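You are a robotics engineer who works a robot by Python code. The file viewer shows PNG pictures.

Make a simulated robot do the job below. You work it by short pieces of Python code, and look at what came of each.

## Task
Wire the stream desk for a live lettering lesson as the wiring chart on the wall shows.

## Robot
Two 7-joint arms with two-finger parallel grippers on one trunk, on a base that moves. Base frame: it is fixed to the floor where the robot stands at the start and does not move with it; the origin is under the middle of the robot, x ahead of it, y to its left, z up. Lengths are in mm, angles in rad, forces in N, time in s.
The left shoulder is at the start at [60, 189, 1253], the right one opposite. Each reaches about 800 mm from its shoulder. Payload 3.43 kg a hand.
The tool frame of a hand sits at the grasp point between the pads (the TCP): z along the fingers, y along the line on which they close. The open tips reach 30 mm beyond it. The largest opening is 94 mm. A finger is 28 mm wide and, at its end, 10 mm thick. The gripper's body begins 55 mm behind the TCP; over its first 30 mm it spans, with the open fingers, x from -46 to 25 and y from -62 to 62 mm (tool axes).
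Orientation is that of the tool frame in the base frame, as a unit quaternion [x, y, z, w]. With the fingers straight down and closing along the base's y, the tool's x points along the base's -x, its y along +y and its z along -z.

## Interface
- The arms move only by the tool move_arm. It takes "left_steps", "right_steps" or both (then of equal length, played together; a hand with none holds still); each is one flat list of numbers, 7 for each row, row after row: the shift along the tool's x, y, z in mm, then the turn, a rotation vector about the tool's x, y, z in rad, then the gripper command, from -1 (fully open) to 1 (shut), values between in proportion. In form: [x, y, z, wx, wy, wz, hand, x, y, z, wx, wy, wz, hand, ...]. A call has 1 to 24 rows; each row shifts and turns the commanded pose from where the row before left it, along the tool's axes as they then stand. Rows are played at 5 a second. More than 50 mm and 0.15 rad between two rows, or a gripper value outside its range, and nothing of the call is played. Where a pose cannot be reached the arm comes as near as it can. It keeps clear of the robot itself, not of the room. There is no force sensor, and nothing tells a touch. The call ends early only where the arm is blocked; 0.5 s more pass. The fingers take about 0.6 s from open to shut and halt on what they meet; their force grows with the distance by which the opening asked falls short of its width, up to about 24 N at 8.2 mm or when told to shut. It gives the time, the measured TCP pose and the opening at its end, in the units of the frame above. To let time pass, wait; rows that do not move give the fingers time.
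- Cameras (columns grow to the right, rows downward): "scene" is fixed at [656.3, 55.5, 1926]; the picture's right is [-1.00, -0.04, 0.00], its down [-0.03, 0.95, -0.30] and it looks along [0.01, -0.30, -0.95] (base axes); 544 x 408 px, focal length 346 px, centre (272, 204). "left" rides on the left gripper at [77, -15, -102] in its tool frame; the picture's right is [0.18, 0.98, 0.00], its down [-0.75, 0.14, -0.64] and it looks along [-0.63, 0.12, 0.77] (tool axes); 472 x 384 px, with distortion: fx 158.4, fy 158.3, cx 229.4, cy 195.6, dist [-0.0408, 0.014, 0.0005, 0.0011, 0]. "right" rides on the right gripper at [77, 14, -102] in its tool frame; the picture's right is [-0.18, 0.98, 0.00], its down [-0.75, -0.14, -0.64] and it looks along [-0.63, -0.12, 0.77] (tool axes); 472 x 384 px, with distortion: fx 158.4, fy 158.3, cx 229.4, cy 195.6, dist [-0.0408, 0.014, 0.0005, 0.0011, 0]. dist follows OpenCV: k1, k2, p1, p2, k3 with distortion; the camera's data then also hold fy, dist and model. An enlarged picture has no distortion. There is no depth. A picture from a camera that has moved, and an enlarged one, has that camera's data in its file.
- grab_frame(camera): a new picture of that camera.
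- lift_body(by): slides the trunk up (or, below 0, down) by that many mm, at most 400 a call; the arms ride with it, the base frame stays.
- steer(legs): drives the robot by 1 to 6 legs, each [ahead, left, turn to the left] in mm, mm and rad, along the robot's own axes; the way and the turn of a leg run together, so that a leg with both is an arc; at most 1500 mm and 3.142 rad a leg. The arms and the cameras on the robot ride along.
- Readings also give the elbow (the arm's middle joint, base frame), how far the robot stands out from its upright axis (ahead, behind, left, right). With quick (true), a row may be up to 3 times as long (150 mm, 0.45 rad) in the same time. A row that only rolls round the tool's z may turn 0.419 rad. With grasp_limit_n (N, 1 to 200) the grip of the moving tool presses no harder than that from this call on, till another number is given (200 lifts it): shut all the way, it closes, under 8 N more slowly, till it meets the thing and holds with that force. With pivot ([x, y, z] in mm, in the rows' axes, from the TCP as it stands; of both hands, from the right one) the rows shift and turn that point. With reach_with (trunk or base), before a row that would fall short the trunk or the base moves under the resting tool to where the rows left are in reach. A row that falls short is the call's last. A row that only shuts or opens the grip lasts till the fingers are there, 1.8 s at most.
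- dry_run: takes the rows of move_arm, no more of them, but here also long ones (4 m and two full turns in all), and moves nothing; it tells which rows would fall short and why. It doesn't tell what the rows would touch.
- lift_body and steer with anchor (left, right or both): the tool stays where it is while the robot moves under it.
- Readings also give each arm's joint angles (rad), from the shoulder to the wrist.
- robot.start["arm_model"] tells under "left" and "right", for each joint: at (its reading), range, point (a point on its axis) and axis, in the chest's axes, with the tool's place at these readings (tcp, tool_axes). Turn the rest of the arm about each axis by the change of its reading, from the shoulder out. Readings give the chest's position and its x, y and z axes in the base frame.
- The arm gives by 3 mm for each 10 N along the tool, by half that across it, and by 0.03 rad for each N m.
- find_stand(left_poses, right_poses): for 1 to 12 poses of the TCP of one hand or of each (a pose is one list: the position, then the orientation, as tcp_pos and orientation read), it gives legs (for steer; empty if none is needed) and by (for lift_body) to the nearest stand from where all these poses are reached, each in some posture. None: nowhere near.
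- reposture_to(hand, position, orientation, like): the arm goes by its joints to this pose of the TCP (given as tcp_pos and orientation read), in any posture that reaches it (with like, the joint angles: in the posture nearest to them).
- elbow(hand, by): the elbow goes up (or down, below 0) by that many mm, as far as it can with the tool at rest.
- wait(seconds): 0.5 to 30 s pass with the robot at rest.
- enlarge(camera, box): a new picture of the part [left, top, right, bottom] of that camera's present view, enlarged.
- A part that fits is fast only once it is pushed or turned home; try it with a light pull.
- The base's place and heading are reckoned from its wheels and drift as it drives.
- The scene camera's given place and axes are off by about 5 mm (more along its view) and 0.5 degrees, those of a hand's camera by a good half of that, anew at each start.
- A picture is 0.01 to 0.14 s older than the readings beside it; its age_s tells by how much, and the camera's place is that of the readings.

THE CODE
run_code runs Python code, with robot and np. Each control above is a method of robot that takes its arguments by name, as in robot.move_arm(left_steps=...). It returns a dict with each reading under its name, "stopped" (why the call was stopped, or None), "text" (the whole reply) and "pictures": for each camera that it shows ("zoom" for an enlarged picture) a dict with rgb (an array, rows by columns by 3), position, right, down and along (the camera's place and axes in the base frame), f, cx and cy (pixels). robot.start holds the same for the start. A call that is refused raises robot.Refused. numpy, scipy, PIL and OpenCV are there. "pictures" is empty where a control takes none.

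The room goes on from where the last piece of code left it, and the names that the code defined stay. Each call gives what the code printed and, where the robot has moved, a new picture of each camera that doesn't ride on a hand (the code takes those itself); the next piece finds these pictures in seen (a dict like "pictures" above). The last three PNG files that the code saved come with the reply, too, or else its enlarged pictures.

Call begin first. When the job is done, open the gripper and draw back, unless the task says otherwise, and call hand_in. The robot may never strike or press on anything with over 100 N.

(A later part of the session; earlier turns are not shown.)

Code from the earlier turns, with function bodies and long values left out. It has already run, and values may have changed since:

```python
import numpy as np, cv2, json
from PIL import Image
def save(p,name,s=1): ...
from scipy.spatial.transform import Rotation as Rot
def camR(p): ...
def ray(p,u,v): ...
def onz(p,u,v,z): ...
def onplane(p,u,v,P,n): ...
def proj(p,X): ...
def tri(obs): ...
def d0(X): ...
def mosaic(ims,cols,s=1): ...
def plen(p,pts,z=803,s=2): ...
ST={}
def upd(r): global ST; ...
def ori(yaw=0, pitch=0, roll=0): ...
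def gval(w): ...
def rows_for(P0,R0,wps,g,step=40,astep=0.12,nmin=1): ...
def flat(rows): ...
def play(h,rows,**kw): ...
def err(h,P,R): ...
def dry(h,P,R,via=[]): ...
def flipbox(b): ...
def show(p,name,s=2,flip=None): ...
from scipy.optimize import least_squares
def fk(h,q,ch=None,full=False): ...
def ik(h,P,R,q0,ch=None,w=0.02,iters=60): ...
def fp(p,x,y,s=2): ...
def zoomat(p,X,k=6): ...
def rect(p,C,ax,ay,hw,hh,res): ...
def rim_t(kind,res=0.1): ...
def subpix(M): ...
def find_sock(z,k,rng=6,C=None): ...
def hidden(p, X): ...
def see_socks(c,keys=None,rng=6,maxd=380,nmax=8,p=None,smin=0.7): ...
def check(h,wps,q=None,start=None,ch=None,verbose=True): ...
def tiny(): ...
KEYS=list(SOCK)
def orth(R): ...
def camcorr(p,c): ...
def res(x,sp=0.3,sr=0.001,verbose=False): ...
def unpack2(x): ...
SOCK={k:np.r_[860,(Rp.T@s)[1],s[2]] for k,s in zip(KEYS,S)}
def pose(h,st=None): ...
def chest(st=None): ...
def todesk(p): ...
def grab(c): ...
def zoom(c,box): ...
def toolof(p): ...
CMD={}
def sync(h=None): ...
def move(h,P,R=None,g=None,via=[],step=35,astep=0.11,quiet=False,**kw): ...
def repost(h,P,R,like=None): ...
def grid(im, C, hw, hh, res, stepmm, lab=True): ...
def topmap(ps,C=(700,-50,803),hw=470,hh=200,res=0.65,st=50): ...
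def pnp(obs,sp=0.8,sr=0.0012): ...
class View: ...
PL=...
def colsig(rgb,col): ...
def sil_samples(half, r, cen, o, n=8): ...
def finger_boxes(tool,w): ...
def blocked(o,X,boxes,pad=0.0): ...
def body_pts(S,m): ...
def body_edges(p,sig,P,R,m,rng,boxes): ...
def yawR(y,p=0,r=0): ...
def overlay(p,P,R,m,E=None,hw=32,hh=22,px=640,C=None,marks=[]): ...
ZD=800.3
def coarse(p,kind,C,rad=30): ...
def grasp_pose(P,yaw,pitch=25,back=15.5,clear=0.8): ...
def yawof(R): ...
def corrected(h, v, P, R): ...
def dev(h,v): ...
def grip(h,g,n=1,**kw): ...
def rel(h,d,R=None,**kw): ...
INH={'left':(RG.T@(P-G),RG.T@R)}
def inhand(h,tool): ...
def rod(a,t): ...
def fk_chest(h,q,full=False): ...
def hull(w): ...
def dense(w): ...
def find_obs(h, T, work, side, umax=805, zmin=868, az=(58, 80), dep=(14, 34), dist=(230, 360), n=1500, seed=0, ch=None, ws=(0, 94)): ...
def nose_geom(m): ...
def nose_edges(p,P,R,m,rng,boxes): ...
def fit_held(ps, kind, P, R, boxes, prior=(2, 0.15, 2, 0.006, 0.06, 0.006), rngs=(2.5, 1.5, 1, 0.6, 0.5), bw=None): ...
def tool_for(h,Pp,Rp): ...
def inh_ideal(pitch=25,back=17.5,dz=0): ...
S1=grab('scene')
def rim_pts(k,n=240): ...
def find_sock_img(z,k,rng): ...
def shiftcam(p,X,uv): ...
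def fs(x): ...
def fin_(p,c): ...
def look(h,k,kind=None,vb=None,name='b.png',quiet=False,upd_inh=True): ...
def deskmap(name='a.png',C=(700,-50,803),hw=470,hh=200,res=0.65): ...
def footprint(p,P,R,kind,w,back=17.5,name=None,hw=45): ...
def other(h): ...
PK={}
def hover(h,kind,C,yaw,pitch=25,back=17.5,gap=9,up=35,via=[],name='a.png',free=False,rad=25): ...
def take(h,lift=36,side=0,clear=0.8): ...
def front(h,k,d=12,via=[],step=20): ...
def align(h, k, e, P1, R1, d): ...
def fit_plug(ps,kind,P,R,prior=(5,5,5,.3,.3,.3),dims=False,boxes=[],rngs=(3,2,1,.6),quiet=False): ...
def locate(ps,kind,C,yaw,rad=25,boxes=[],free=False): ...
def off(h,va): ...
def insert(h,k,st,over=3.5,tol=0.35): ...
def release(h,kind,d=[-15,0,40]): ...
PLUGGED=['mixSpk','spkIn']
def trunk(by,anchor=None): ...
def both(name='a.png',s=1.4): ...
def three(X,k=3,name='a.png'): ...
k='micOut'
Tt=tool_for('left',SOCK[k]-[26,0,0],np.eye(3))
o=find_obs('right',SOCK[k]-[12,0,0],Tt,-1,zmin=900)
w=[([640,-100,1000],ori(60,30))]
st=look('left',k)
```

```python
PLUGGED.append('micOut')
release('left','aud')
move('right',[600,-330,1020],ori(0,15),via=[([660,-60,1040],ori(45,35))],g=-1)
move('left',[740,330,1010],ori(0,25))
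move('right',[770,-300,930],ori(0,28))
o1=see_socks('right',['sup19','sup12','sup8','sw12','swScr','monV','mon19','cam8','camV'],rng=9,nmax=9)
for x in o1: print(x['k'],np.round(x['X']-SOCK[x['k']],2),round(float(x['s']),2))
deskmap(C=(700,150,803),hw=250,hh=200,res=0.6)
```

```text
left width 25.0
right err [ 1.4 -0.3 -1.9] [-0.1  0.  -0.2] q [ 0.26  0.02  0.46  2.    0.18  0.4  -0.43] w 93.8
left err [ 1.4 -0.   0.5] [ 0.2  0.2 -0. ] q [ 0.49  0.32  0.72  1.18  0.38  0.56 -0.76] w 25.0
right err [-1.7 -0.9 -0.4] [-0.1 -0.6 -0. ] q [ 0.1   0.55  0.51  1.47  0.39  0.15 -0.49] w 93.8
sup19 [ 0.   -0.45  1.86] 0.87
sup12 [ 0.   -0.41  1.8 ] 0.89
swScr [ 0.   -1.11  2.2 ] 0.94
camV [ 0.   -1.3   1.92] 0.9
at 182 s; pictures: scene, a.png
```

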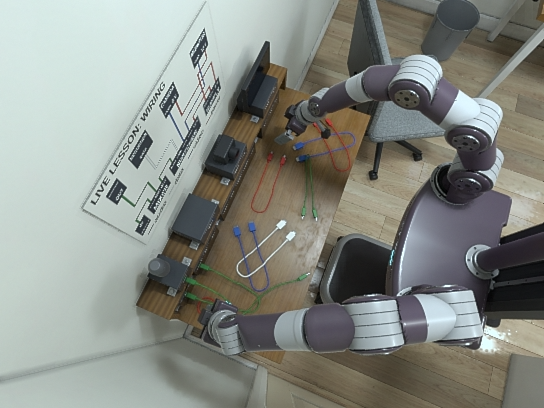

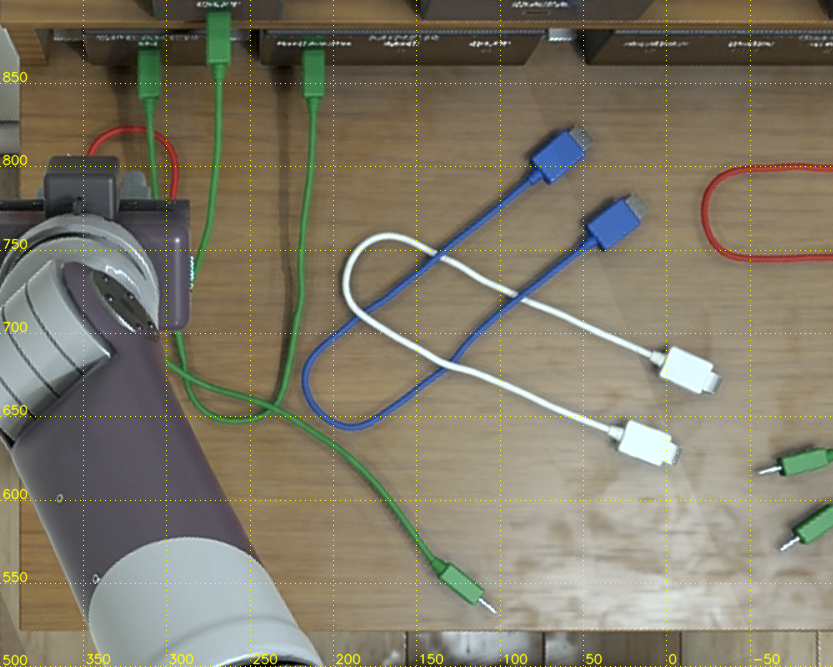

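```python
LAB={}
def lab_im(z,C,hw,hh): return rect(z,C,[0,-1,0],[0,0,-1],hw,hh,0.1).min(2).astype(np.float32)
def learn(v,keys):
    for k in keys:
        C=SOCK[k]+[0,0,15.]
        if any(hidden(v.raw,C+[0,dy,dz]) for dy in(-10,10) for dz in(-6,6)): continue
        u,w=proj(v.raw,C)[0];d=C-v.p['position']
        if not(25<u<447 and 20<w<364) or d@v.p['along']<0: continue
        q=d[0]/np.linalg.norm(d)**2
        if k in LAB and LAB[k]['q']>q or d[0]<.6*np.linalg.norm(d): continue
        LAB[k]=dict(C=C,T=lab_im(v.at(C),C,10,6),q=q)
acc={k:[] for k in('monV','mon19','cam8','camV','recD')}
good=[k for k in KEYS if k not in('monV','mon19','cam8') and k not in PLUGGED]
for h,P,R in[('right',[750,-370,975],ori(0,22)),('right',[760,-400,940],ori(20,25)),('right',[750,-330,985],ori(-5,22)),('right',[750,-150,985],ori(-5,22)),('right',[760,-90,940],ori(0,25)),('right',[750,-30,985],ori(0,22)),('right',[760,-200,900],ori(-10,20))]:
    move(h,P,R,quiet=True);v=View(h,good,nmax=6)
    if len(v.obs)<3: continue
    for o_ in see_socks(h,list(acc),rng=10,p=v.raw,maxd=300):
        X=find_sock(v.at(SOCK[o_['k']]),o_['k'],10)[0];acc[o_['k']].append(X)
    learn(v,[k for k in KEYS if SOCK[k][1]<40])
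for k_,x in acc.items(): print(k_,np.round(SOCK[k_],2),np.round(np.array(x)[:,1:],2).tolist() if x else'')
move('right',[600,-330,1020],ori(0,10),quiet=True)
for P,R in[([720,200,1020],ori(0,22)),([740,120,975],ori(0,22)),([750,80,930],ori(10,25))]:
    move('left',P,R,quiet=True);v=View('left',good,nmax=6)
    if len(v.obs)>=3: learn(v,[k for k in KEYS if SOCK[k][1]>0])
print(list(LAB));save(mosaic([np.repeat(np.clip(l['T'],0,255).astype(np.uint8)[...,None],3,2) for l in LAB.values()],6),'a.png')
```

```text
right pnp ['sup12', 'sup19', 'sup8', 'sw12', 'camV', 'swScr'] [-0.6 -0.4  0.2  0.3 -0.1 -1.6] res 0.07
right pnp ['sup8', 'sup12', 'sup19', 'swScr'] [-1.  -1.6 -0.2  0.6  0.   0.5] res 0.04
right pnp ['sup19', 'sup12', 'sw12', 'sup8', 'camV', 'swScr'] [ 0.1  0.4 -1.   0.  -1.1 -0.9] res 0.05
right pnp ['swScr', 'swCam', 'sw12', 'swDisk', 'swAud', 'recD'] [ 0.7  0.2  0.2 -0.6 -1.1 -0.7] res 0.07
right pnp ['swCam', 'swDisk', 'swScr', 'recD', 'mixOut', 'sup19'] [ 0.4 -0.3 -0.8 -0.3 -1.1 -1.5] res 0.06
right pnp ['camV', 'swDisk', 'swAud', 'swCam', 'swScr', 'mixOut'] [ 0.2 -1.3 -0.7  0.1 -0.8 -0.6] res 0.07
right pnp ['sw12', 'swDisk', 'swAud'] [-0.5 -1.2 -0.7  0.6 -0.5  0.2] res 0.02
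monV [ 860.   -339.2   926.52] [[-339.1, 926.65], [-339.22, 926.68]]
mon19 [ 860.   -391.28  926.52] 
cam8 [ 860.   -144.74  926.52] [[-144.77, 926.52]]
camV [860.   -90.83 926.52] [[-90.8, 926.54]]
recD [860.    99.28 926.52] [[99.27, 926.52]]
left pnp ['recD', 'mixMic', 'mixOut', 'swAud'] [-0.  -0.4 -0.1  0.7 -0.5  1.6] res 0.04
left pnp ['swAud', 'camV', 'swDisk', 'swCam', 'swScr'] [-0.1  0.4  1.1  0.9 -0.2 -0.5] res 0.07
left pnp ['camV', 'swAud', 'mixOut', 'swDisk', 'swCam', 'swScr'] [ 0.8  1.  -0.2 -0.3 -0.1 -0.3] res 0.07
['swScr', 'sw12', 'sup19', 'sup12', 'sup8', 'camV', 'cam8', 'monV', 'mon19', 'swCam', 'swAud', 'swDisk', 'mixSpk', 'mixOut', 'recD', 'spkIn', 'micOut']
at 198 s; pictures: scene, a.png
```

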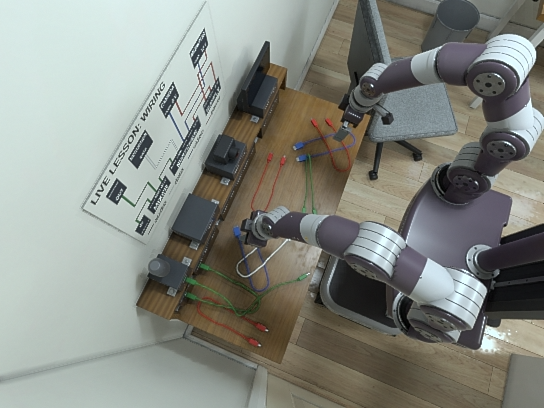

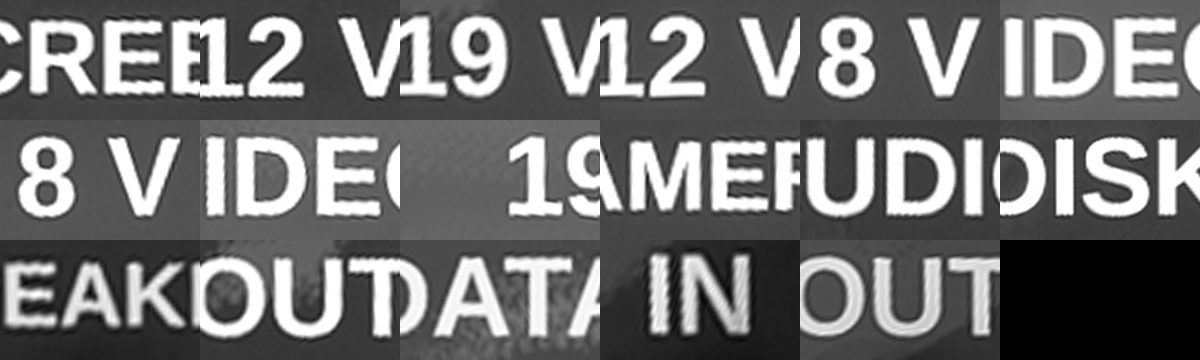

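```python
SOCK['mon19']=SOCK['mon19']+[0,-10.6,0];del LAB['mon19']
def see_marks(c,p,nmax=6,maxd=420,rng=5,skip=()):
    cand=[]
    for k in KEYS:
        for typ in('s','l'):
            if k in skip or (typ=='s' and k in PLUGGED) or (typ=='l' and k not in LAB): continue
            X=SOCK[k] if typ=='s' else LAB[k]['C'];d=X-p['position'];n=np.linalg.norm(d)
            if d@p['along']<0.45*n or n>maxd or d[0]<0.33*n: continue
            u,v=proj(p,X)[0]
            if not(22<u<450 and 20<v<364): continue
            w=4 if typ=='s' else 9
            if hidden(p,X+[0,w,0]) or hidden(p,X-[0,w,0]): continue
            cand.append((n,k,typ,X));break
    out=[];tries=0
    for n,k,typ,W in sorted(cand,key=lambda x:x[0]):
        if len(out)>=nmax or tries>=nmax+4: break
        tries+=1;z=zoomat(p,W)
        if typ=='s': X,uv,s=find_sock(z,k,rng);ok=s>.72
        else:
            T=LAB[k]['T'];i,j,s=subpix(cv2.matchTemplate(lab_im(z,W,10+rng,6+rng),T,cv2.TM_CCOEFF_NORMED))
            X=W+np.array([0,-(i*.1-rng),-(j*.1-rng)]);uv=proj(z,X)[0];ok=s>.85
        if ok: out.append(dict(k=k+('' if typ=='s' else '*'),W=W,X=X,uv=uv,s=s,p={a:b for a,b in z.items() if a!='rgb'}))
    return out
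def pnp(obs,sp=0.9,sr=0.0012):
    def f(x):
        d=x*[1,1,1,.01,.01,.01];r=[]
        for ob in obs:
            p=camcorr(ob['p'],d);X=ob['W']
            r+=list((proj(p,X)[0]-ob['uv'])/p['f']*((X-p['position'])@p['along'])/0.08)
        r=np.array(r);return np.r_[np.sign(r)*2*np.sqrt(np.log1p(r*r/4)) if f.rob else r,d[:3]/sp,d[3:]/sr]
    f.rob=False;x=least_squares(f,np.zeros(6)).x;f.rob=True;x=least_squares(f,x).x;f.rob=False
    return x*[1,1,1,.01,.01,.01],np.abs(f(x)[:-6]).max()*.08
class View:
    def __init__(s,c,nmax=5,quiet=False,skip=(),rng=5,sp=0.9,sr=0.0012):
        s.c=c;s.raw=grab(c);s.obs=see_marks(c,s.raw,nmax,skip=skip,rng=rng) if nmax else []
        s.d,s.e=pnp(s.obs,sp,sr) if s.obs else (np.zeros(6),0)
        s.p=camcorr(s.raw,s.d)
        if not quiet or s.e>.3: print(c,'pnp',[o['k'] for o in s.obs],np.round(s.d*[1,1,1,1e3,1e3,1e3],1),'res %.2f'%s.e)
    def at(s,X,k=6): return camcorr(zoomat(s.raw,np.array(X,float),k),s.d)
    def tool(s): return toolof(s.p)
v=View('left')
G,RG=grasp_pose([541,114,806],-132)
print(G,chest()[0])
for cz in(1140,1250,1330):
  for cu in(198,260):
    print(cu,cz,*[np.round(x,2) for x in ik('left',G,RG,[0,.6,.6,1.3,.5,.8,-2.3],(np.array([cu,-61,cz]),np.eye(3)))],'| R',*[np.round(x,2) for x in ik('right',G,RG,[0,.6,.6,1.3,.5,.8,-2.3],(np.array([cu,-61,cz]),np.eye(3)))][1:])
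tiny()
```

```text
left pnp ['camV', 'swAud', 'mixOut', 'swDisk', 'swCam'] [ 0.8  1.  -0.2 -0.3  0.2 -0.1] res 0.07
[559.855 134.941 833.219] [ 198.321  -61.909 1129.6  ]
198 1140 [ 0.19  0.66  0.67  1.53  0.42  0.68 -2.87] 0.0 0.0 | R 119.46 0.6
260 1140 [ 0.23  0.53  0.79  1.71  0.49  0.53 -2.99] 0.0 0.02 | R 66.62 0.33
198 1250 [ 0.19  0.96  0.8   1.18  0.46  0.61 -2.93] 0.0 0.0 | R 91.24 0.55
260 1250 [ 0.23  0.77  1.09  1.21  0.52  0.5  -2.99] 0.0 0.06 | R 71.62 0.35
198 1330 [ 0.19  1.28  0.72  0.95  0.46  0.6  -2.94] 0.0 0.0 | R 62.68 0.45
260 1330 [ 0.23  1.09  1.08  0.9   0.53  0.5  -2.99] 0.0 0.06 | R 103.09 0.61
at 198 s; pictures: t.png
```

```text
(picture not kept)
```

```python
def arc(P0,y0,P1,y1,p0=25,p1=None):
    p1=p0 if p1 is None else p1;n=int(max(1,np.ceil(abs(y1-y0)/20)));P0=np.array(P0,float);P1=np.array(P1,float)
    return [(P0+(P1-P0)*i/n,ori(y0+(y1-y0)*i/n,p0+(p1-p0)*i/n)) for i in range(1,n+1)]
w=arc(CMD['left'][0],10,[700,90,960],-40,25,18)+arc([700,90,960],-40,[570,130,900],-130,18,25)
hover('left','aud',[550,124],-131,via=w,back=16.5)
```

```text
left maxerr 0.0 min|j6| 0.15 j6max 0.78 max|j5| 0.71 max|j7| 2.89 zmin 806 umax 773 vmax 270 qend [ 0.22  0.72  0.49  1.69  0.44  0.65 -2.89]
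left err [0.2 0.2 0.3] [ 0.4  0.3 -0.2] q [ 0.22  0.32  1.06  1.31  0.36  0.84 -2.78] w 35.9
plug at [541.8 110.4 806.1] ypr [-125.5   -0.     0.6] n 50
at 204 s; pictures: scene, a.png
```

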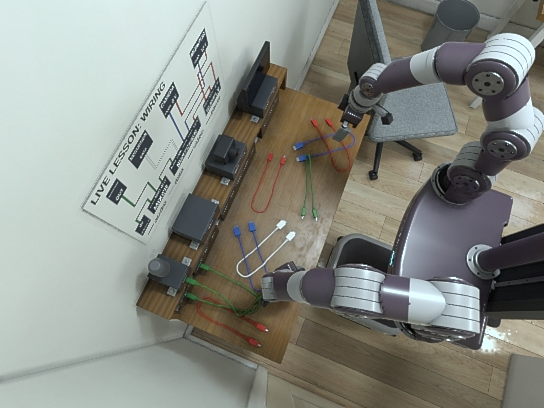

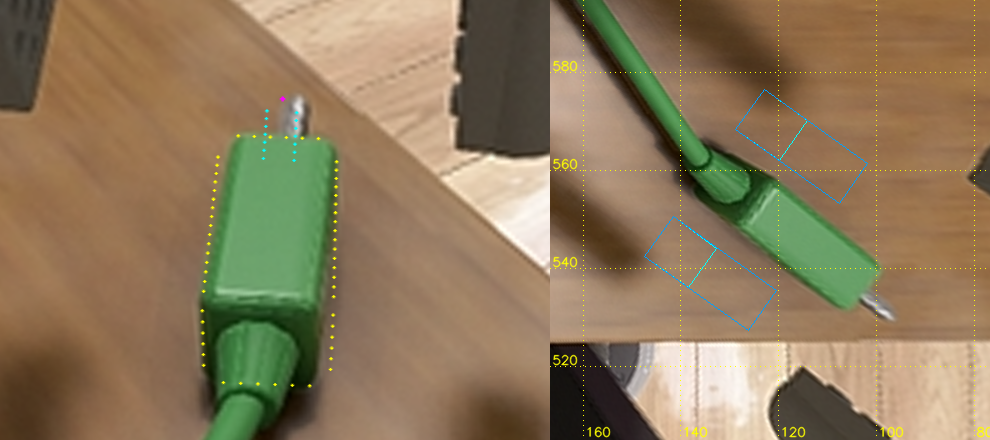

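```python
PL['aud2']=dict(PL['aud'],W=11.8,H=12.8);PL['pow2']=dict(PL['pow'],W=11.8,H=12.8)
def locate(ps,kind,C,yaw,rad=25,boxes=[],free=False):
    global LOCKIND
    best=None
    for kd in [kind]+([kind+'2'] if kind+'2' in PL else[]):
        m=PL[kd];c=coarse(ps[0],kind,C,rad);c[2]=ZD+m['H']/2
        for dy in(0,-7,7,-14,14):
            R=yawR(yaw+dy);pr=(4,4,1.5,.25,.1,.3) if free else(4,4,.1,.01,.01,.3)
            P,R,mm,E=fit_plug(ps,kd,c+R@[m['L']/2,0,0],R,prior=pr,boxes=boxes,rngs=(3,2,1.2,.8,.8),quiet=True)
            sc=sum(np.exp(-(((proj(p,P+body_pts(e[:,:6],mm)@R.T)-e[:,6:8])*e[:,8:10]).sum(1)/e[:,10]/.35)**2).sum() for p,e in zip(ps,E) if len(e))
            if best is None or sc>best[0]: best=(sc,P,R,kd)
    sc,P,R,LOCKIND=best;print(LOCKIND,'at',np.round(P,1),'ypr',np.round(Rot.from_matrix(R).as_euler('ZYX',degrees=True),1),'score %.0f'%sc)
    return P,R
def measure(h,kind,C,yaw,pitch=25,back=16.5,gap=9,name='a.png',free=False,rad=25):
    va=View(h,quiet=True,nmax=3);za=va.at([C[0],C[1],806],2.5)
    P,R=locate([za],kind,C,yaw,rad=rad,boxes=finger_boxes(va.tool(),ST[h+'_grip_width']),free=free);m=PL[LOCKIND]
    PK[h]=dict(P=P,R=R,va=va,kind=LOCKIND,pitch=pitch,back=back,gap=gap)
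    save(np.hstack([overlay(za,P,R,m,hw=30,hh=24,px=550),footprint(za,P,R,kind,m['W']+gap,back)]),name,.75)
def hover(h,kind,C,yaw,pitch=25,back=16.5,gap=9,up=35,via=[],**kw):
    m=PL[kind];P=np.array([C[0],C[1],ZD+6])+yawR(yaw)@[14,0,0];G,RG=grasp_pose(P,yaw,pitch,back)
    e,q=check(h,list(via)+[(G+[0,0,up],RG),(G,RG)])
    if e>3: raise RuntimeError('path')
    move(h,G+[0,0,up],RG,g=gval(m['W']+gap+14),via=via)
    measure(h,kind,C,yaw,pitch,back,gap,**kw)
def look(h,k,name='b.png',quiet=False,upd_inh=True):
    kind=PK[h]['kind'];m=PL[kind];o=other(h)
    va=View(h,quiet=quiet,skip=(k,));vb=View(o,quiet=quiet)
    Pp,Rp=inhand(h,va.tool());bx=finger_boxes(va.tool(),ST[h+'_grip_width']+1)
    zb=vb.at(Pp,6);za=va.at(Pp+Rp@[-10,0,0],4);zs=zoomat(S1,Pp,6)
    P1,R1=fit_held([zb],kind,Pp,Rp,bx)
    e=P1+R1@[m['n'],0,0]-SOCK[k];print('   tip-sock',np.round(e,2),'ypr',np.round(Rot.from_matrix(R1).as_euler('ZYX',degrees=True),1),'gap %.1f'%(860-P1[0]))
    if upd_inh: Pt,Rt=va.tool();INH[h]=(Rt.T@(P1-Pt),Rt.T@R1)
    save(mosaic([overlay(p,P1,R1,m,C=P1+[3,0,0],marks=[SOCK[k]],hw=24,hh=19,px=440) for p in(za,zb,zs)],3),name)
    return e,P1,R1,va,vb
measure('left','aud',[550,124],-130)
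take('left')
```

```text
aud2 at [542.  111.6 806.6] ypr [-128.     0.2    0.8] score 36
left width 20.9
to go [ 1.3  0.7 -3. ]
left width 11.1
left err [ 1.   0.8 -1.5] [ 0.3  0.3 -0.2] q [ 0.23  0.31  1.05  1.32  0.37  0.84 -2.75] w 11.1
at 208 s; pictures: scene, a.png
```

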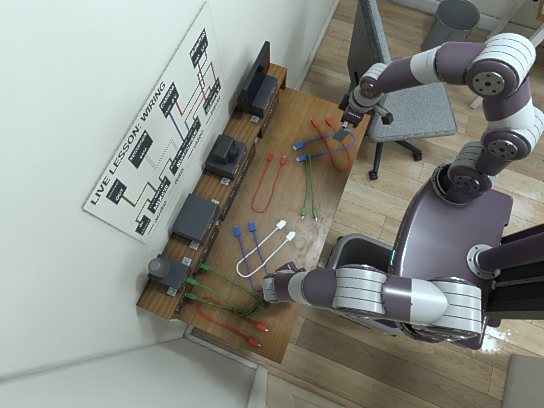

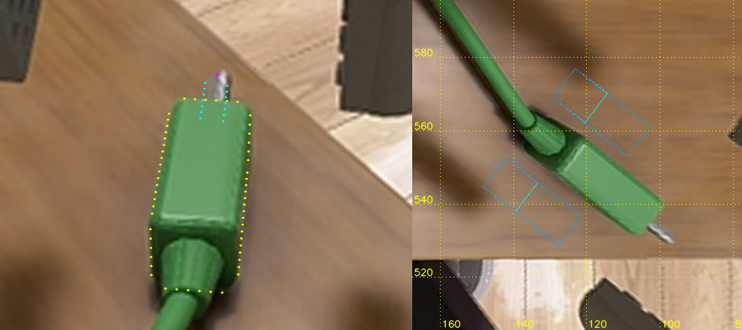

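```python
def observe(h,k,side,via=[],**kw):
    Tt=tool_for(h,SOCK[k]-[20,0,0],np.eye(3));oh=other(h)
    o=find_obs(oh,SOCK[k]-[10,0,0],Tt,side,**kw);e,q=check(oh,list(via)+[o[:2]])
    if e>3: raise RuntimeError('path')
    move(oh,o[0],o[1],g=gval(o[2]),via=via)
k='mixMic'
w=arc(CMD['left'][0],-128,[650,110,900],-85)+arc([650,110,900],-85,[775,160,880],0)
front('left',k,d=14,via=w)
observe('left',k,-1,via=[([660,-120,1000],ori(50,30))])
st=look('left',k)
```

```text
left maxerr 0.0 min|j6| 0.05 j6max 0.79 max|j5| 1.30 max|j7| 2.74 zmin 841 umax 822 vmax 277 qend [ 0.1   0.95  0.17  1.47  0.27  0.13 -0.34]
left err [-0.3 -0.3 -0.3] [ 0.2  0.3 -0.6] q [ 0.1   1.05 -0.06  1.61  0.35  0.1  -0.41] w 11.1
obs [720.   8. 926.] yaw/pitch [90. 43.] w 0 az/dep/L [ 63.  18. 335.] q [-0.27  0.74  0.63  1.02  1.05  0.86 -2.08]
right maxerr 0.0 min|j6| 0.32 j6max 0.82 max|j5| 1.26 max|j7| 2.16 zmin 904 umax 782 vmax 29 qend [-0.27  0.87  0.31  1.27  1.11  0.82 -2.16]
right err [-0.3  1.1  1.5] [-0.   0.1 -0.2] q [-0.26  0.67  0.79  0.88  1.02  0.88 -2.03] w 0.0
left pnp ['mixOut', 'swAud', 'spkIn*', 'swDisk'] [-1.  -0.4 -0.6  0.2 -0.3 -0.3] res 0.07
right pnp ['swDisk', 'swAud', 'recD', 'mixOut', 'mixMic'] [ 0.5 -1.4 -0.2 -0.5  0.   1.3] res 0.06
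held: shift [ 1.51 -0.   -0.14] turn [-0.   2.8 -0. ] n [10] [13]
   tip-sock [-11.96   1.56   0.36] ypr [ 0.6  2.5 -0.1] gap 25.9
at 219 s; pictures: scene, b.png
```

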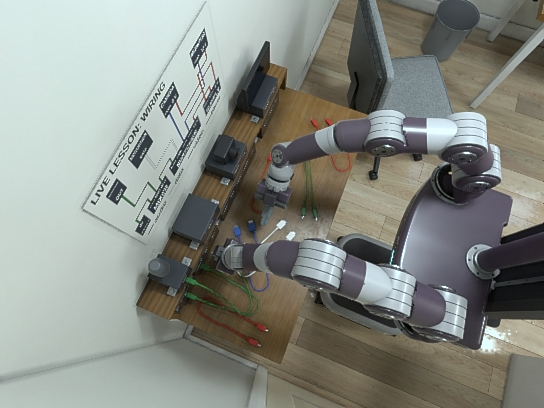

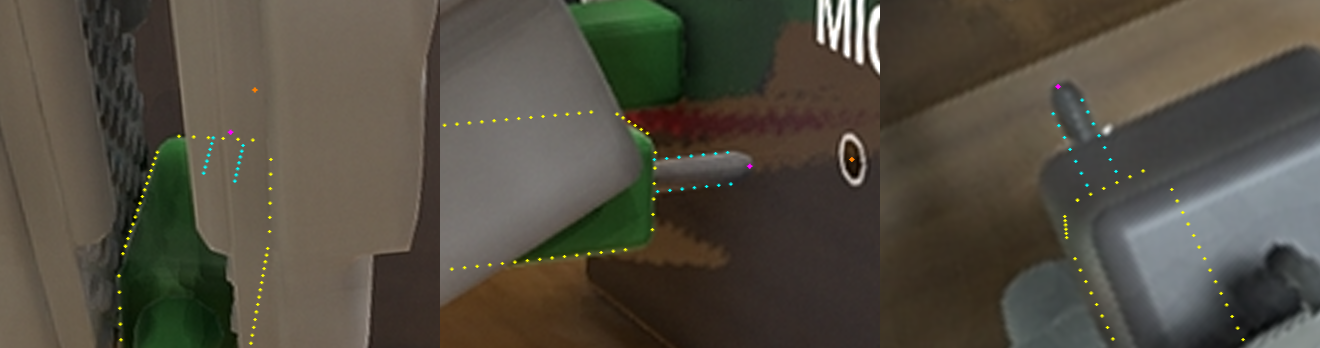

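```python
trunk(-70,'both');print(ST['left_joint angles'],ST['right_joint angles'])
st=look('left',k,quiet=True)
align('left',k,*st[:3],3.5)
st=look('left',k)
```

```text
chest [ 199.  -60. 1065.] L [804. 165. 870.] R [721.   8. 924.]
[0.096, 0.89, -0.072, 1.663, 0.155, 0.218, -0.216] [-0.265, 0.543, 0.728, 0.963, 0.951, 0.942, -1.918]
held: shift [-0.19  0.    0.31] turn [-0.   0.1  0. ] n [10] [13]
   tip-sock [-12.58   1.64   0.86] ypr [ 0.5  2.6 -0.2] gap 26.6
left pnp ['mixOut', 'swAud', 'spkIn*', 'swDisk'] [ 0.8  0.4 -0.3 -0.1  0.2  0.1] res 0.04
right pnp ['swDisk', 'swAud', 'recD', 'mixOut', 'mixMic'] [ 0.6 -1.3 -0.2 -1.2 -0.3  0.6] res 0.06
held: shift [ 0.14  0.   -0.02] turn [-0.  0.  0.] n [10] [13]
   tip-sock [-3.03 -0.36 -0.01] ypr [-0.4  0.  -0.2] gap 17.0
at 221 s; pictures: scene, b.png
```

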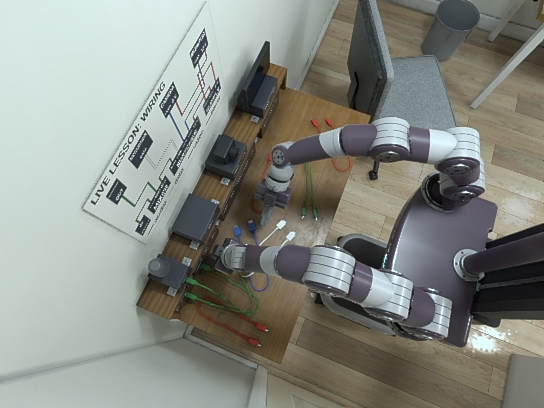

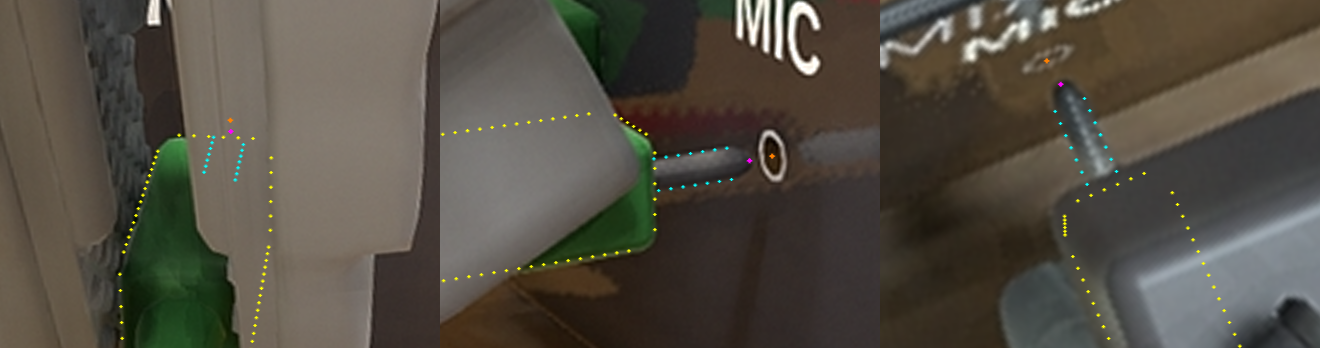

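```python
def insert(h,k,st,over=3.5,tol=0.45,enter=3.5):
    m=PL[PK[h]['kind']];e,P1,R1,va,vb=st;ims=[np.array(Image.open('b.png'))]
    def L():
        r=look(h,k,quiet=True);ims.append(np.array(Image.open('b.png')));return r
    for i in range(5):
        if max(abs(e[1]),abs(e[2]))<tol+.07*i and -4.6<e[0]<-1.5 and np.linalg.norm(Rot.from_matrix(R1).as_rotvec())<.025: break
        align(h,k,e,P1,R1,3.0);e,P1,R1,va,vb=L()
    else: raise RuntimeError('not aligned')
    ims=ims[-1:];o0=off(h,va)
    if max(abs(e[1:]))>.2: rel(h,[0.7,-e[1]*.8,-e[2]*.8],quiet=True);e[0]+=.7
    rel(h,[-e[0]+enter,0,0],step=2,quiet=True);e,P1,R1,va,vb=L();print('defl',np.round(off(h,va)-o0,1));PK[h]['o0']=o0
    if e[0]<1.8: save(np.vstack(ims),'b.png');raise RuntimeError('nose did not enter')
    rel(h,[860-P1[0]+(off(h,va)-o0)[0]+over,0,0],step=2,quiet=True)
    for i in range(3):
        e,P1,R1,va,vb=L();df=(off(h,va)-o0)[0];print('defl %.1f'%df)
        if 860-P1[0]<1.0 and df<-1.8: break
        if df<-6: save(np.vstack(ims[-3:]),'b.png');raise RuntimeError('not home')
        rel(h,[1.5,0,0],step=1,quiet=True)
    else: save(np.vstack(ims[-3:]),'b.png');raise RuntimeError('not home')
    rel(h,[df-1.5,0,0],step=1.5,quiet=True);e,P1,R1,va,vb=L();df=(off(h,va)-o0)[0];print('pull defl %.1f'%df)
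    save(np.vstack([ims[0],ims[-1]]),'b.png',.8)
    if 860-P1[0]>1.2 or df<0.6: raise RuntimeError('pull test unclear')
    rel(h,[df+.5,0,0],quiet=True);print(k,'HOME');PLUGGED.append(k)
insert('left',k,st)
```

```text
held: shift [ 0.03  0.   -0.1 ] turn [-0.   0.1 -0. ] n [10] [11]
   tip-sock [1.95 0.41 0.01] ypr [-0.4  0.2 -0.2] gap 12.0
defl [-1.5  0.5  0.3]
held: shift [ 0.  -0.  -0.3] turn [ 0.  -0.1  0. ] n [7] [0]
   tip-sock [13.89  0.   -0.36] ypr [-0.4  0.6 -0.1] gap 0.1
defl -3.4
held: shift [0.   0.   0.17] turn [-0. -0.  0.] n [6] [0]
   tip-sock [13.93 -0.07 -0.08] ypr [-0.3 -0.1  0. ] gap 0.1
pull defl 1.2
mixMic HOME
at 226 s; pictures: scene, b.png
```

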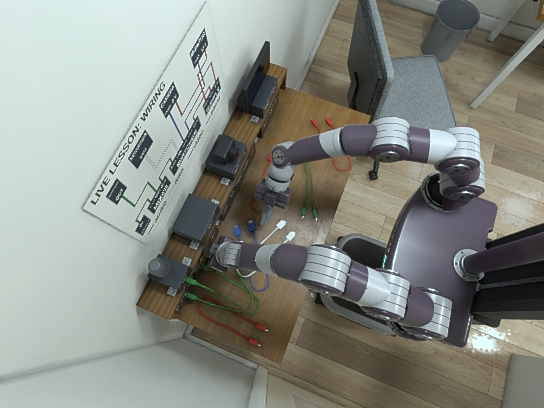

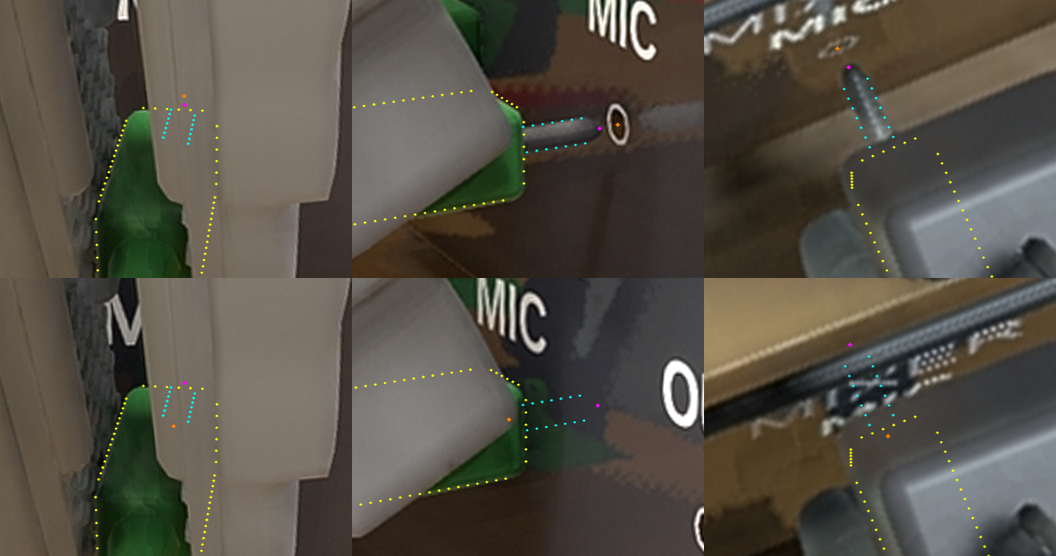

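```python
release('left','aud')
move('right',[590,-420,1000],ori(0,10),via=[([680,-50,990],ori(50,30))],g=-1)
move('left',[640,350,1030],ori(0,15),via=[([770,165,985],ori(0,20))])
deskmap()
```

```text
left width 24.9
right err [-1.9 -0.2 -1. ] [-0.  -0.3 -0. ] q [ 0.5  -0.    0.55  1.7   0.12  0.76 -0.6 ] w 94.1
left err [ 0.2 -0.8  0.7] [0.1 0.4 0.4] q [ 0.62  0.44 -0.13  1.84  0.22  0.78 -0.75] w 24.9
at 234 s; pictures: scene, a.png
```

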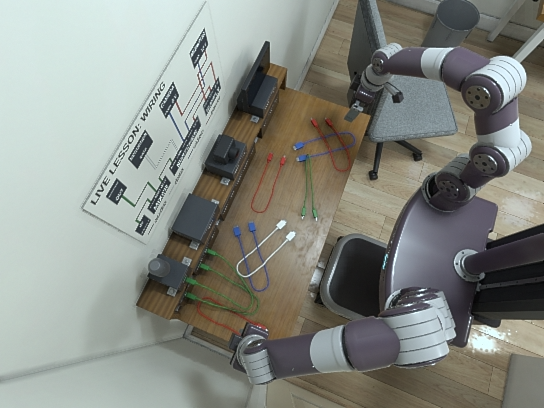

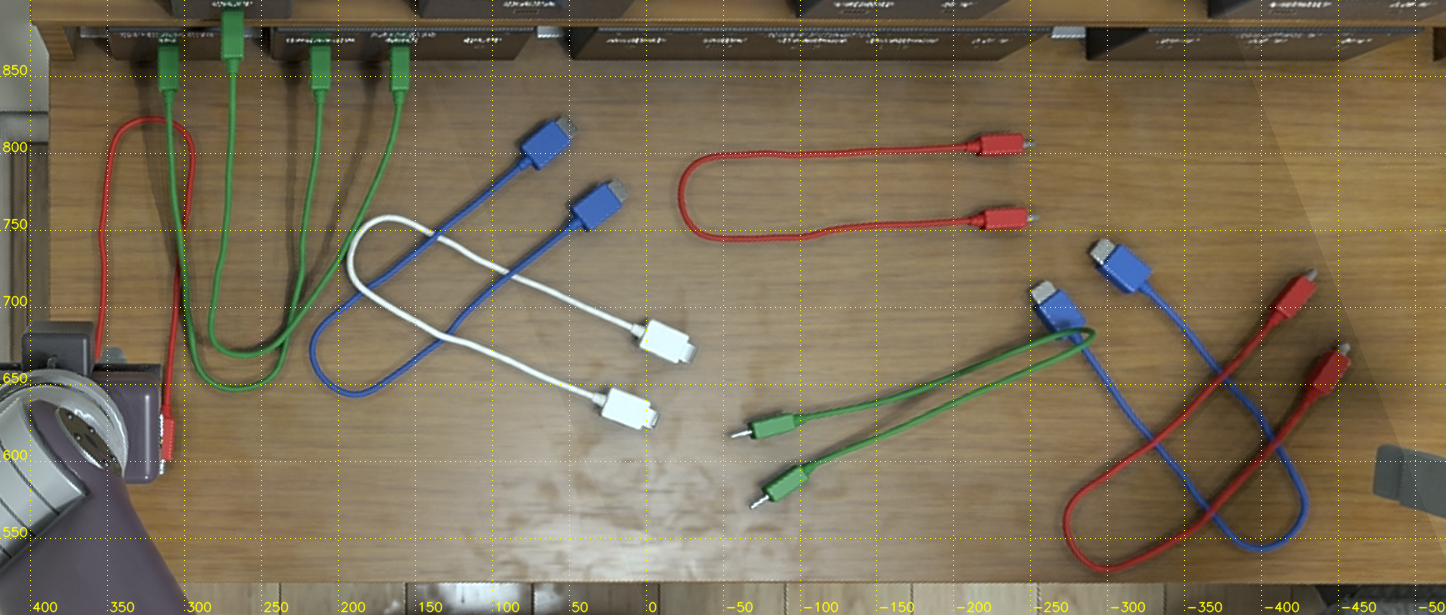

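```python
trunk(80)
w=arc(CMD['right'][0],0,[640,-200,960],50,10,15)+arc([640,-200,960],50,[600,-110,900],124,15,15)
hover('right','aud',[585,-91],124,pitch=15,via=w,back=15)
```

```text
chest [ 198.  -60. 1146.] L [ 640.  350. 1109.] R [ 591. -421. 1080.]
right maxerr 0.0 min|j6| 0.36 j6max 0.68 max|j5| 0.63 max|j7| 2.46 zmin 804 umax 703 vmax -52 qend [-0.3   0.75  0.49  1.61  0.61  0.44 -2.46]
right err [0.4 0.5 0.5] [ 0.3 -0.2  0.1] q [-0.3   0.41  0.94  1.31  0.44  0.6  -2.25] w 36.2
aud2 at [579.7 -79.  806.7] ypr [123.1   0.1  -0.7] score 40
at 241 s; pictures: scene, a.png
```

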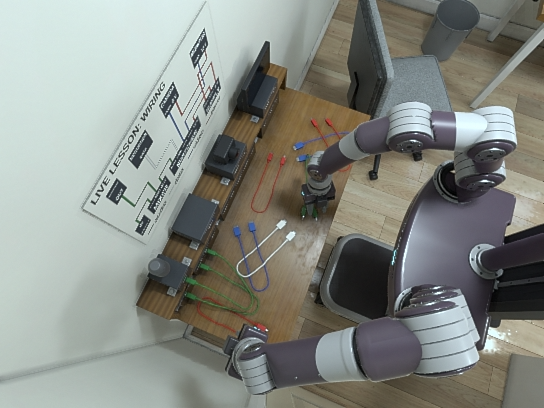

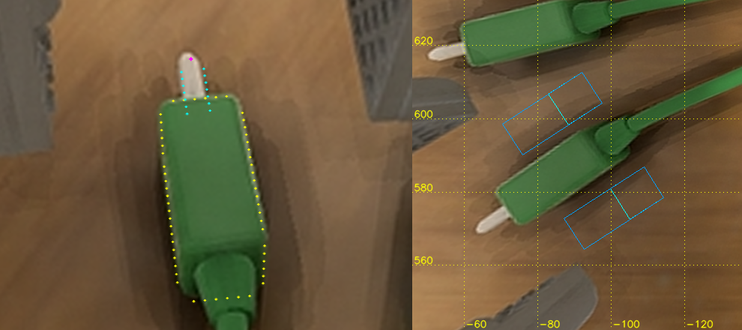

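```python
take('right',lift=12)
move('right',[560,40,CMD['right'][0][2]],ori(100,15),step=15)
show(zoom('scene',[255,140,375,290]),'a.png',1.5)
```

```text
right width 21.1
to go [-0.7 -0.8 -5.3]
right width 11.0
right err [ 0.4 -0.3  0.7] [ 0.3 -0.1  0. ] q [-0.3   0.48  0.97  1.26  0.49  0.56 -2.3 ] w 11.0
right err [-1.2 -1.3 -0.3] [0.3 0.  0. ] q [-0.66  0.56  0.86  1.27  0.62  0.4  -1.66] w 11.0
at 247 s; pictures: scene, a.png
```

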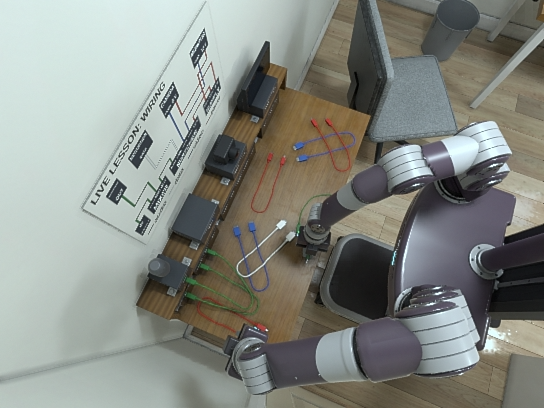

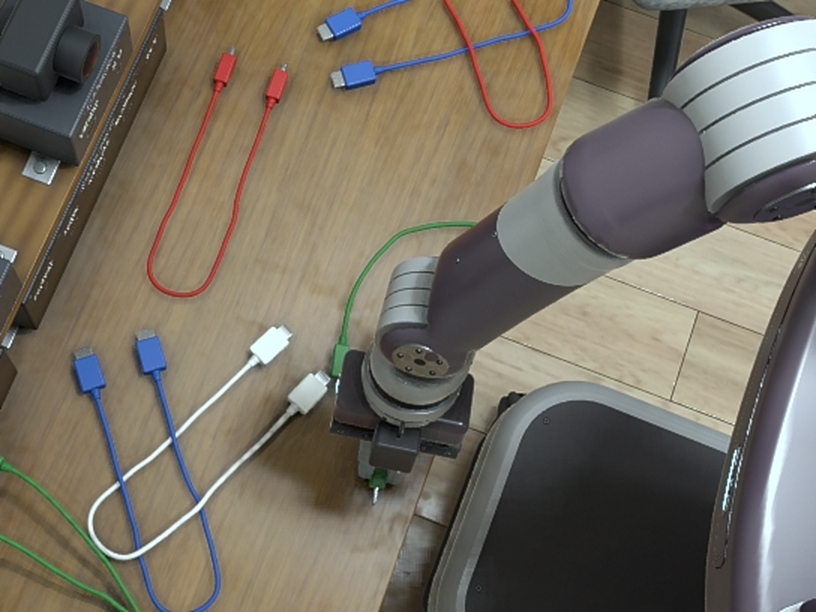

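```python
def putdown(h,dz):
    rel(h,[0,0,-dz],step=8,quiet=True);grip(h,gval(PL[PK[h]['kind']]['W']+9));rel(h,[0,0,45],step=15,quiet=True)
rel('right',[12,5,0],quiet=True)
putdown('right',11.5)
w=arc(CMD['right'][0],100,[640,-150,940],60,15,20)+arc([640,-150,940],60,[675,-280,900],37,20,25)
hover('right','vid',[695,-267],37,via=w)
show(zoom('scene',[265,160,365,275]),'b.png',1.2)
```

```text
right width 20.5
right maxerr 0.0 min|j6| 0.33 j6max 0.44 max|j5| 1.61 max|j7| 2.43 zmin 806 umax 732 vmax 63 qend [ 0.2   0.66  0.72  1.48  1.61  0.33 -2.43]
right err [-2.1 -2.3 -0.2] [ 0.2 -0.3 -0.2] q [ 0.19  0.32  1.14  1.19  1.05  0.37 -1.83] w 43.3
vid at [ 705.5 -259.8  806. ] ypr [35.   0.5 -0.7] score 36
at 255 s; pictures: scene, a.png, b.png
```

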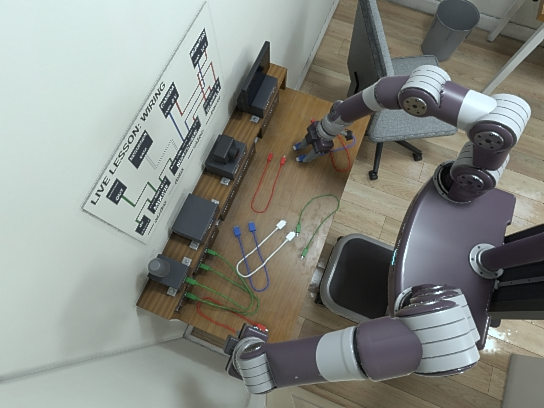

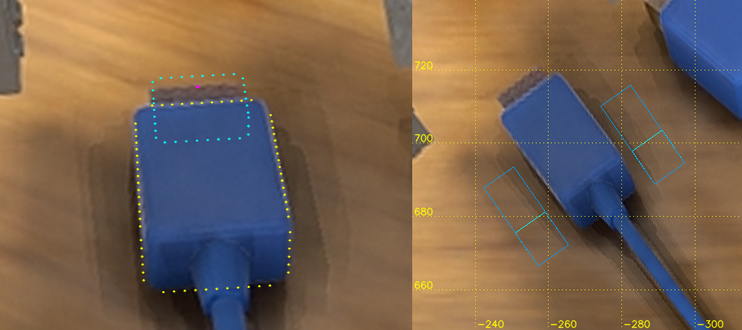

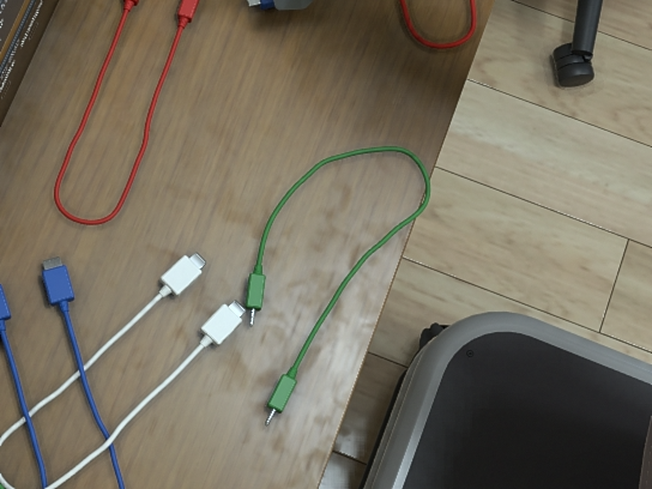

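```python
take('right')
k='swScr'
w=arc(CMD['right'][0],35,[770,-160,875],0)
front('right',k,d=14,via=w,step=15)
trunk(-80,'right')
observe('right',k,1,via=[([680,150,1020],ori(-40,30))])
st=look('right',k)
```

```text
right width 28.7
to go [ 0.1  1.1 -3. ]
right width 19.0
right err [-0.1 -1.5 -0.4] [ 0.2 -0.2 -0.1] q [ 0.2   0.31  1.16  1.2   1.13  0.35 -1.87] w 19.0
right maxerr 0.0 min|j6| 0.02 j6max 0.30 max|j5| 2.63 max|j7| 2.44 zmin 841 umax 826 vmax -84 qend [-0.23  1.04  0.13  1.38  2.63 -0.19 -2.44]
right err [-1.1 -1.4 -1.1] [-0.1  0.  -0.3] q [-0.24  1.22 -0.23  1.58  2.58 -0.17 -2.39] w 19.0
chest [ 198.  -61. 1068.] L [ 641.  352. 1028.] R [ 808. -145.  869.]
obs [729.  33. 916.] yaw/pitch [-77.  32.] w 94 az/dep/L [ 60.  19. 357.] q [ 0.04  0.63  0.25  1.53  0.82  0.78 -1.97]
left maxerr 0.0 min|j6| 0.64 j6max 0.78 max|j5| 0.84 max|j7| 1.97 zmin 890 umax 789 vmax 402 qend [ 0.04  0.63  0.25  1.53  0.82  0.78 -1.97]
left err [ 0.8  0.9 -2.4] [-0.2 -0.1 -0.2] q [ 0.04  0.74  0.02  1.69  0.83  0.76 -2.  ] w 94.1
right pnp ['swCam', 'swDisk', 'swAud', 'sup19', 'sup12'] [ 0.5 -1.3 -0.8  0.4 -0.  -0.3] res 0.05
left pnp ['recD', 'mixOut', 'swAud', 'swScr'] [ 0.2  0.3 -1.1  0.8 -0.3  0.7] res 0.02
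held: shift [-3.01 -0.01 -0.59] turn [ 0.   1.6 -0. ] n [8] [1]
   tip-sock [-15.54   0.95  -1.57] ypr [0.3 1.5 0. ] gap 26.0
at 268 s; pictures: scene, b.png
```

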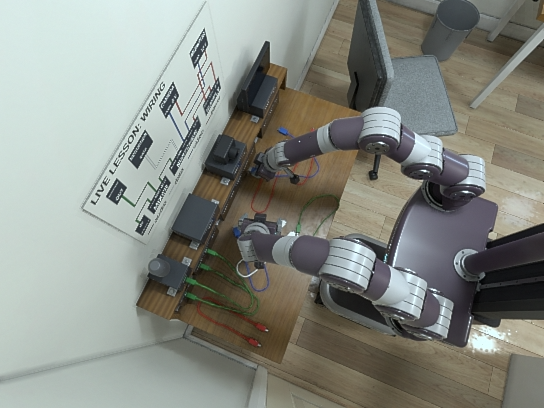

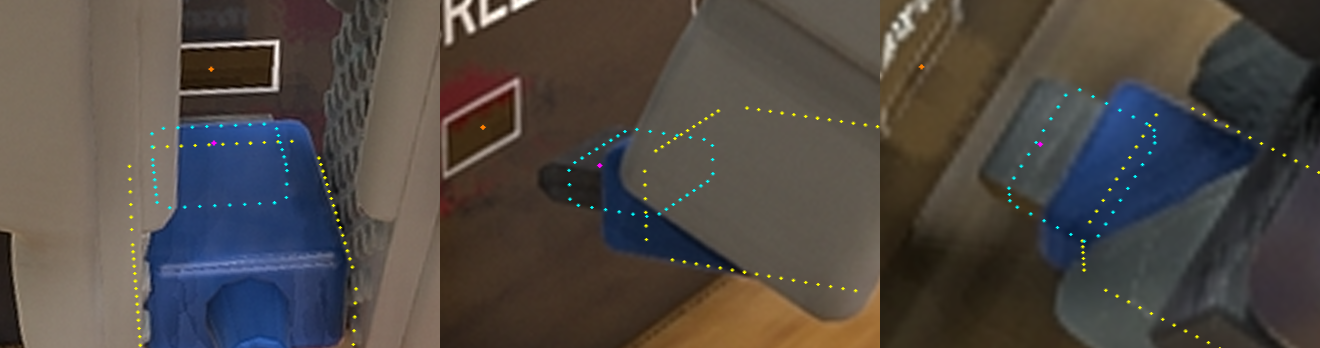

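```python
print(ST['right_joint angles'])
def finger_boxes(tool,w):
    P,R=tool;B=[]
    for s in(-1,1):
        B+=[(P,R,np.array([0,s*(w/2+5.2),17.]),np.array([14.5,5.2,13.5])),(P,R,np.array([0,s*(w/2+9),-26.]),np.array([15.5,9,30.]))]
    B+=[(P,R,np.array([0,0,-90.]),np.array([26,56,36.])),(P,R,np.array([-35,0,-80.]),np.array([12,19,26.]))]
    return B
def fit_held(ps,kind,P,R,boxes,prior=(3,.25,2,.006,.05,.006),bw=None,starts=(0,2.5,-2)):
    m=PL[kind];sigs=[colsig(p['rgb'],m['col']) for p in ps];P0=np.array(P,float);R0=R;pr=np.array(prior,float);c=np.array([18,0,0.]);bw=bw or [1]*len(ps);best=None
    def st(x):
        Rn=R0@Rot.from_rotvec(x[3:6]).as_matrix();return P0-R0@c+R0@x[:3]+Rn@c,Rn
    for s0 in starts:
        x=np.r_[s0,np.zeros(5)]
        for it,rng in enumerate((2,1.3,.9,.6,.5)):
            P,R=st(x);E=[body_edges(p,s,P,R,m,rng,boxes) if w else [] for p,s,w in zip(ps,sigs,bw)];N=[nose_edges(p,P,R,m,rng,boxes) if it else [] for p in ps]
            def raw(x):
                P,R=st(x);r=[np.zeros(0)]
                for p,e,n,w in zip(ps,E,N,bw):
                    if len(e): r.append(w*((proj(p,P+body_pts(e[:,:6],m)@R.T)-e[:,6:8])*e[:,8:10]).sum(1)/e[:,10]/max(.35,0.35*rng))
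                    if len(n): r.append(((proj(p,P+n[:,:3]@R.T)-n[:,3:5])*n[:,5:7]).sum(1)/n[:,7]/max(.22,0.35*rng))
                return np.concatenate(r)
            def f(x):
                r=raw(x);return np.r_[x/pr,np.sign(r)*np.sqrt(np.log1p(r*r))]
            x=least_squares(f,x,x_scale=pr).x
        sc=np.exp(-raw(x)**2/2).sum()-.5*((x/pr)**2).sum()
        if best is None or sc>best[0]+.5: best=(sc,x,[len(e) for e in E],[len(e) for e in N])
    sc,x,nE,nN=best;print('held: shift',np.round(x[:3],2),'turn',np.round(np.degrees(x[3:]),1),'n',nE,nN,end='')
    return st(x)
def look(h,k,name='b.png',quiet=False,upd_inh=True,starts=(0,),bw=(.6,1,.8),use=(0,1,2)):
    kind=PK[h]['kind'];m=PL[kind];o=other(h)
    va=View(h,quiet=quiet,skip=(k,));vb=View(o,quiet=quiet)
    Pp,Rp=inhand(h,va.tool());bx=finger_boxes(va.tool(),ST[h+'_grip_width']+1)+finger_boxes(vb.tool(),ST[o+'_grip_width'])
    zb=vb.at(Pp,6);za=va.at(Pp+Rp@[-10,0,0],4);zs=zoomat(S1,Pp,6);ps=[za,zb,zs]
    P1,R1=fit_held([ps[i] for i in use],kind,Pp,Rp,bx,bw=[bw[i] for i in use],starts=starts)
    e=P1+R1@[m['n'],0,0]-SOCK[k];print(' tip-sock',np.round(e,2),'ypr',np.round(Rot.from_matrix(R1).as_euler('ZYX',degrees=True),1),'gap %.1f'%(860-P1[0]))
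    if upd_inh:
        Pt,Rt=va.tool();a=Rt.T@(P1-Pt);a[1]=Y0[h];f=Rt.T@R1[:,0];ph=np.degrees(np.arctan2(f[2],-f[0]));INH[h]=(a,ori(0,ph).T)
        LASTY[h]=(Rt.T@(P1-Pt))[1]
    save(mosaic([overlay(p,P1,R1,m,C=P1+[3,0,0],marks=[SOCK[k]],hw=24,hh=19,px=440) for p in ps],3),name)
    return e,P1,R1,va,vb
Y0=dict(left=0.,right=0.);LASTY={}
INH['right']=inh_ideal(25,18,0)
st=look('right',k,starts=(0,2.5,-2));print(LASTY)
```

```text
[-0.236, 1.075, -0.326, 1.679, 2.824, -0.297, -2.641]
right pnp ['swCam', 'swDisk', 'swAud', 'sup19', 'sup12'] [ 0.5 -1.3 -0.8  0.4 -0.  -0.3] res 0.05
left pnp ['recD', 'mixOut', 'swAud', 'swScr'] [ 0.2  0.3 -1.1  0.7 -0.3  0.7] res 0.02
held: shift [-0.02  0.   -0.36] turn [0.  1.9 0.1] n [15, 9, 19] [0, 4, 6] tip-sock [-10.56   1.04  -1.78] ypr [0.4 1.8 0. ] gap 21.1
{'right': np.float64(0.0310067265782557)}
at 268 s; pictures: b.png
```

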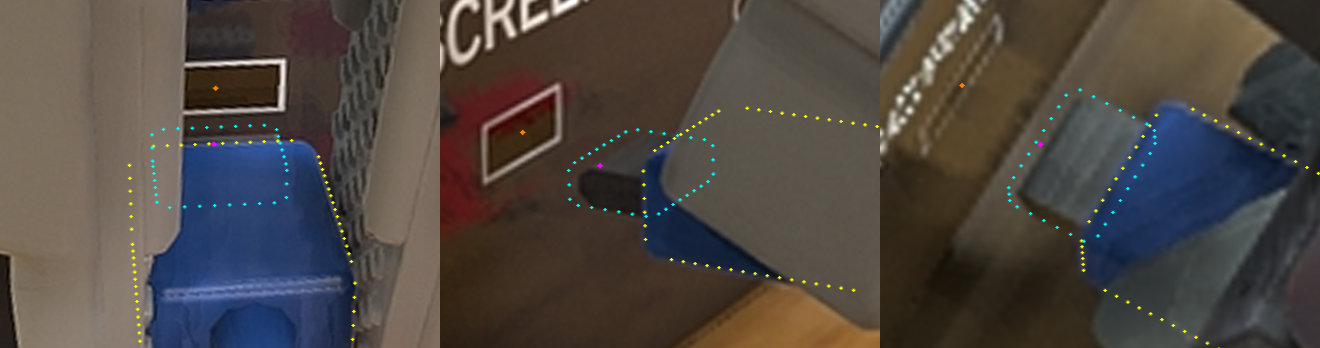

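```python
PL['vid']['n']=9.8;PL['usb']['n']=9.8
move('right',[755,-135,905],ori(-8,24),step=15)
P,R=CMD['right'];q=np.array(ST['right_joint angles']);q0=np.array([q[0],.5,.6,1.4,q[4]-np.pi,-q[5],q[6]+np.pi])
q1,e,ea=ik('right',P,R,q0);print(q1,e,ea)
T=np.array([fk('right',q+(q1-q)*t)[0]-P for t in np.linspace(0,1,11)]);print(np.round(T))
```

```text
right err [-1.5  1.3  0.4] [-0.  -0.1  0.1] q [-0.31  0.9  -0.32  1.89  2.6  -0.34 -2.22] w 18.8
[-0.306  0.565  0.341  1.518 -0.487  0.372  0.858] 0.00020910963126995086 8.906672925550055e-07
[[ 0.  0.  1.]
 [23.  1. 13.]
 [40. 10. 24.]
 [50. 25. 31.]
 [51. 40. 34.]
 [45. 53. 32.]
 [34. 59. 26.]
 [20. 57. 17.]
 [ 9. 45.  8.]
 [ 1. 25.  1.]
 [ 0.  0. -0.]]
at 269 s; pictures: scene
```

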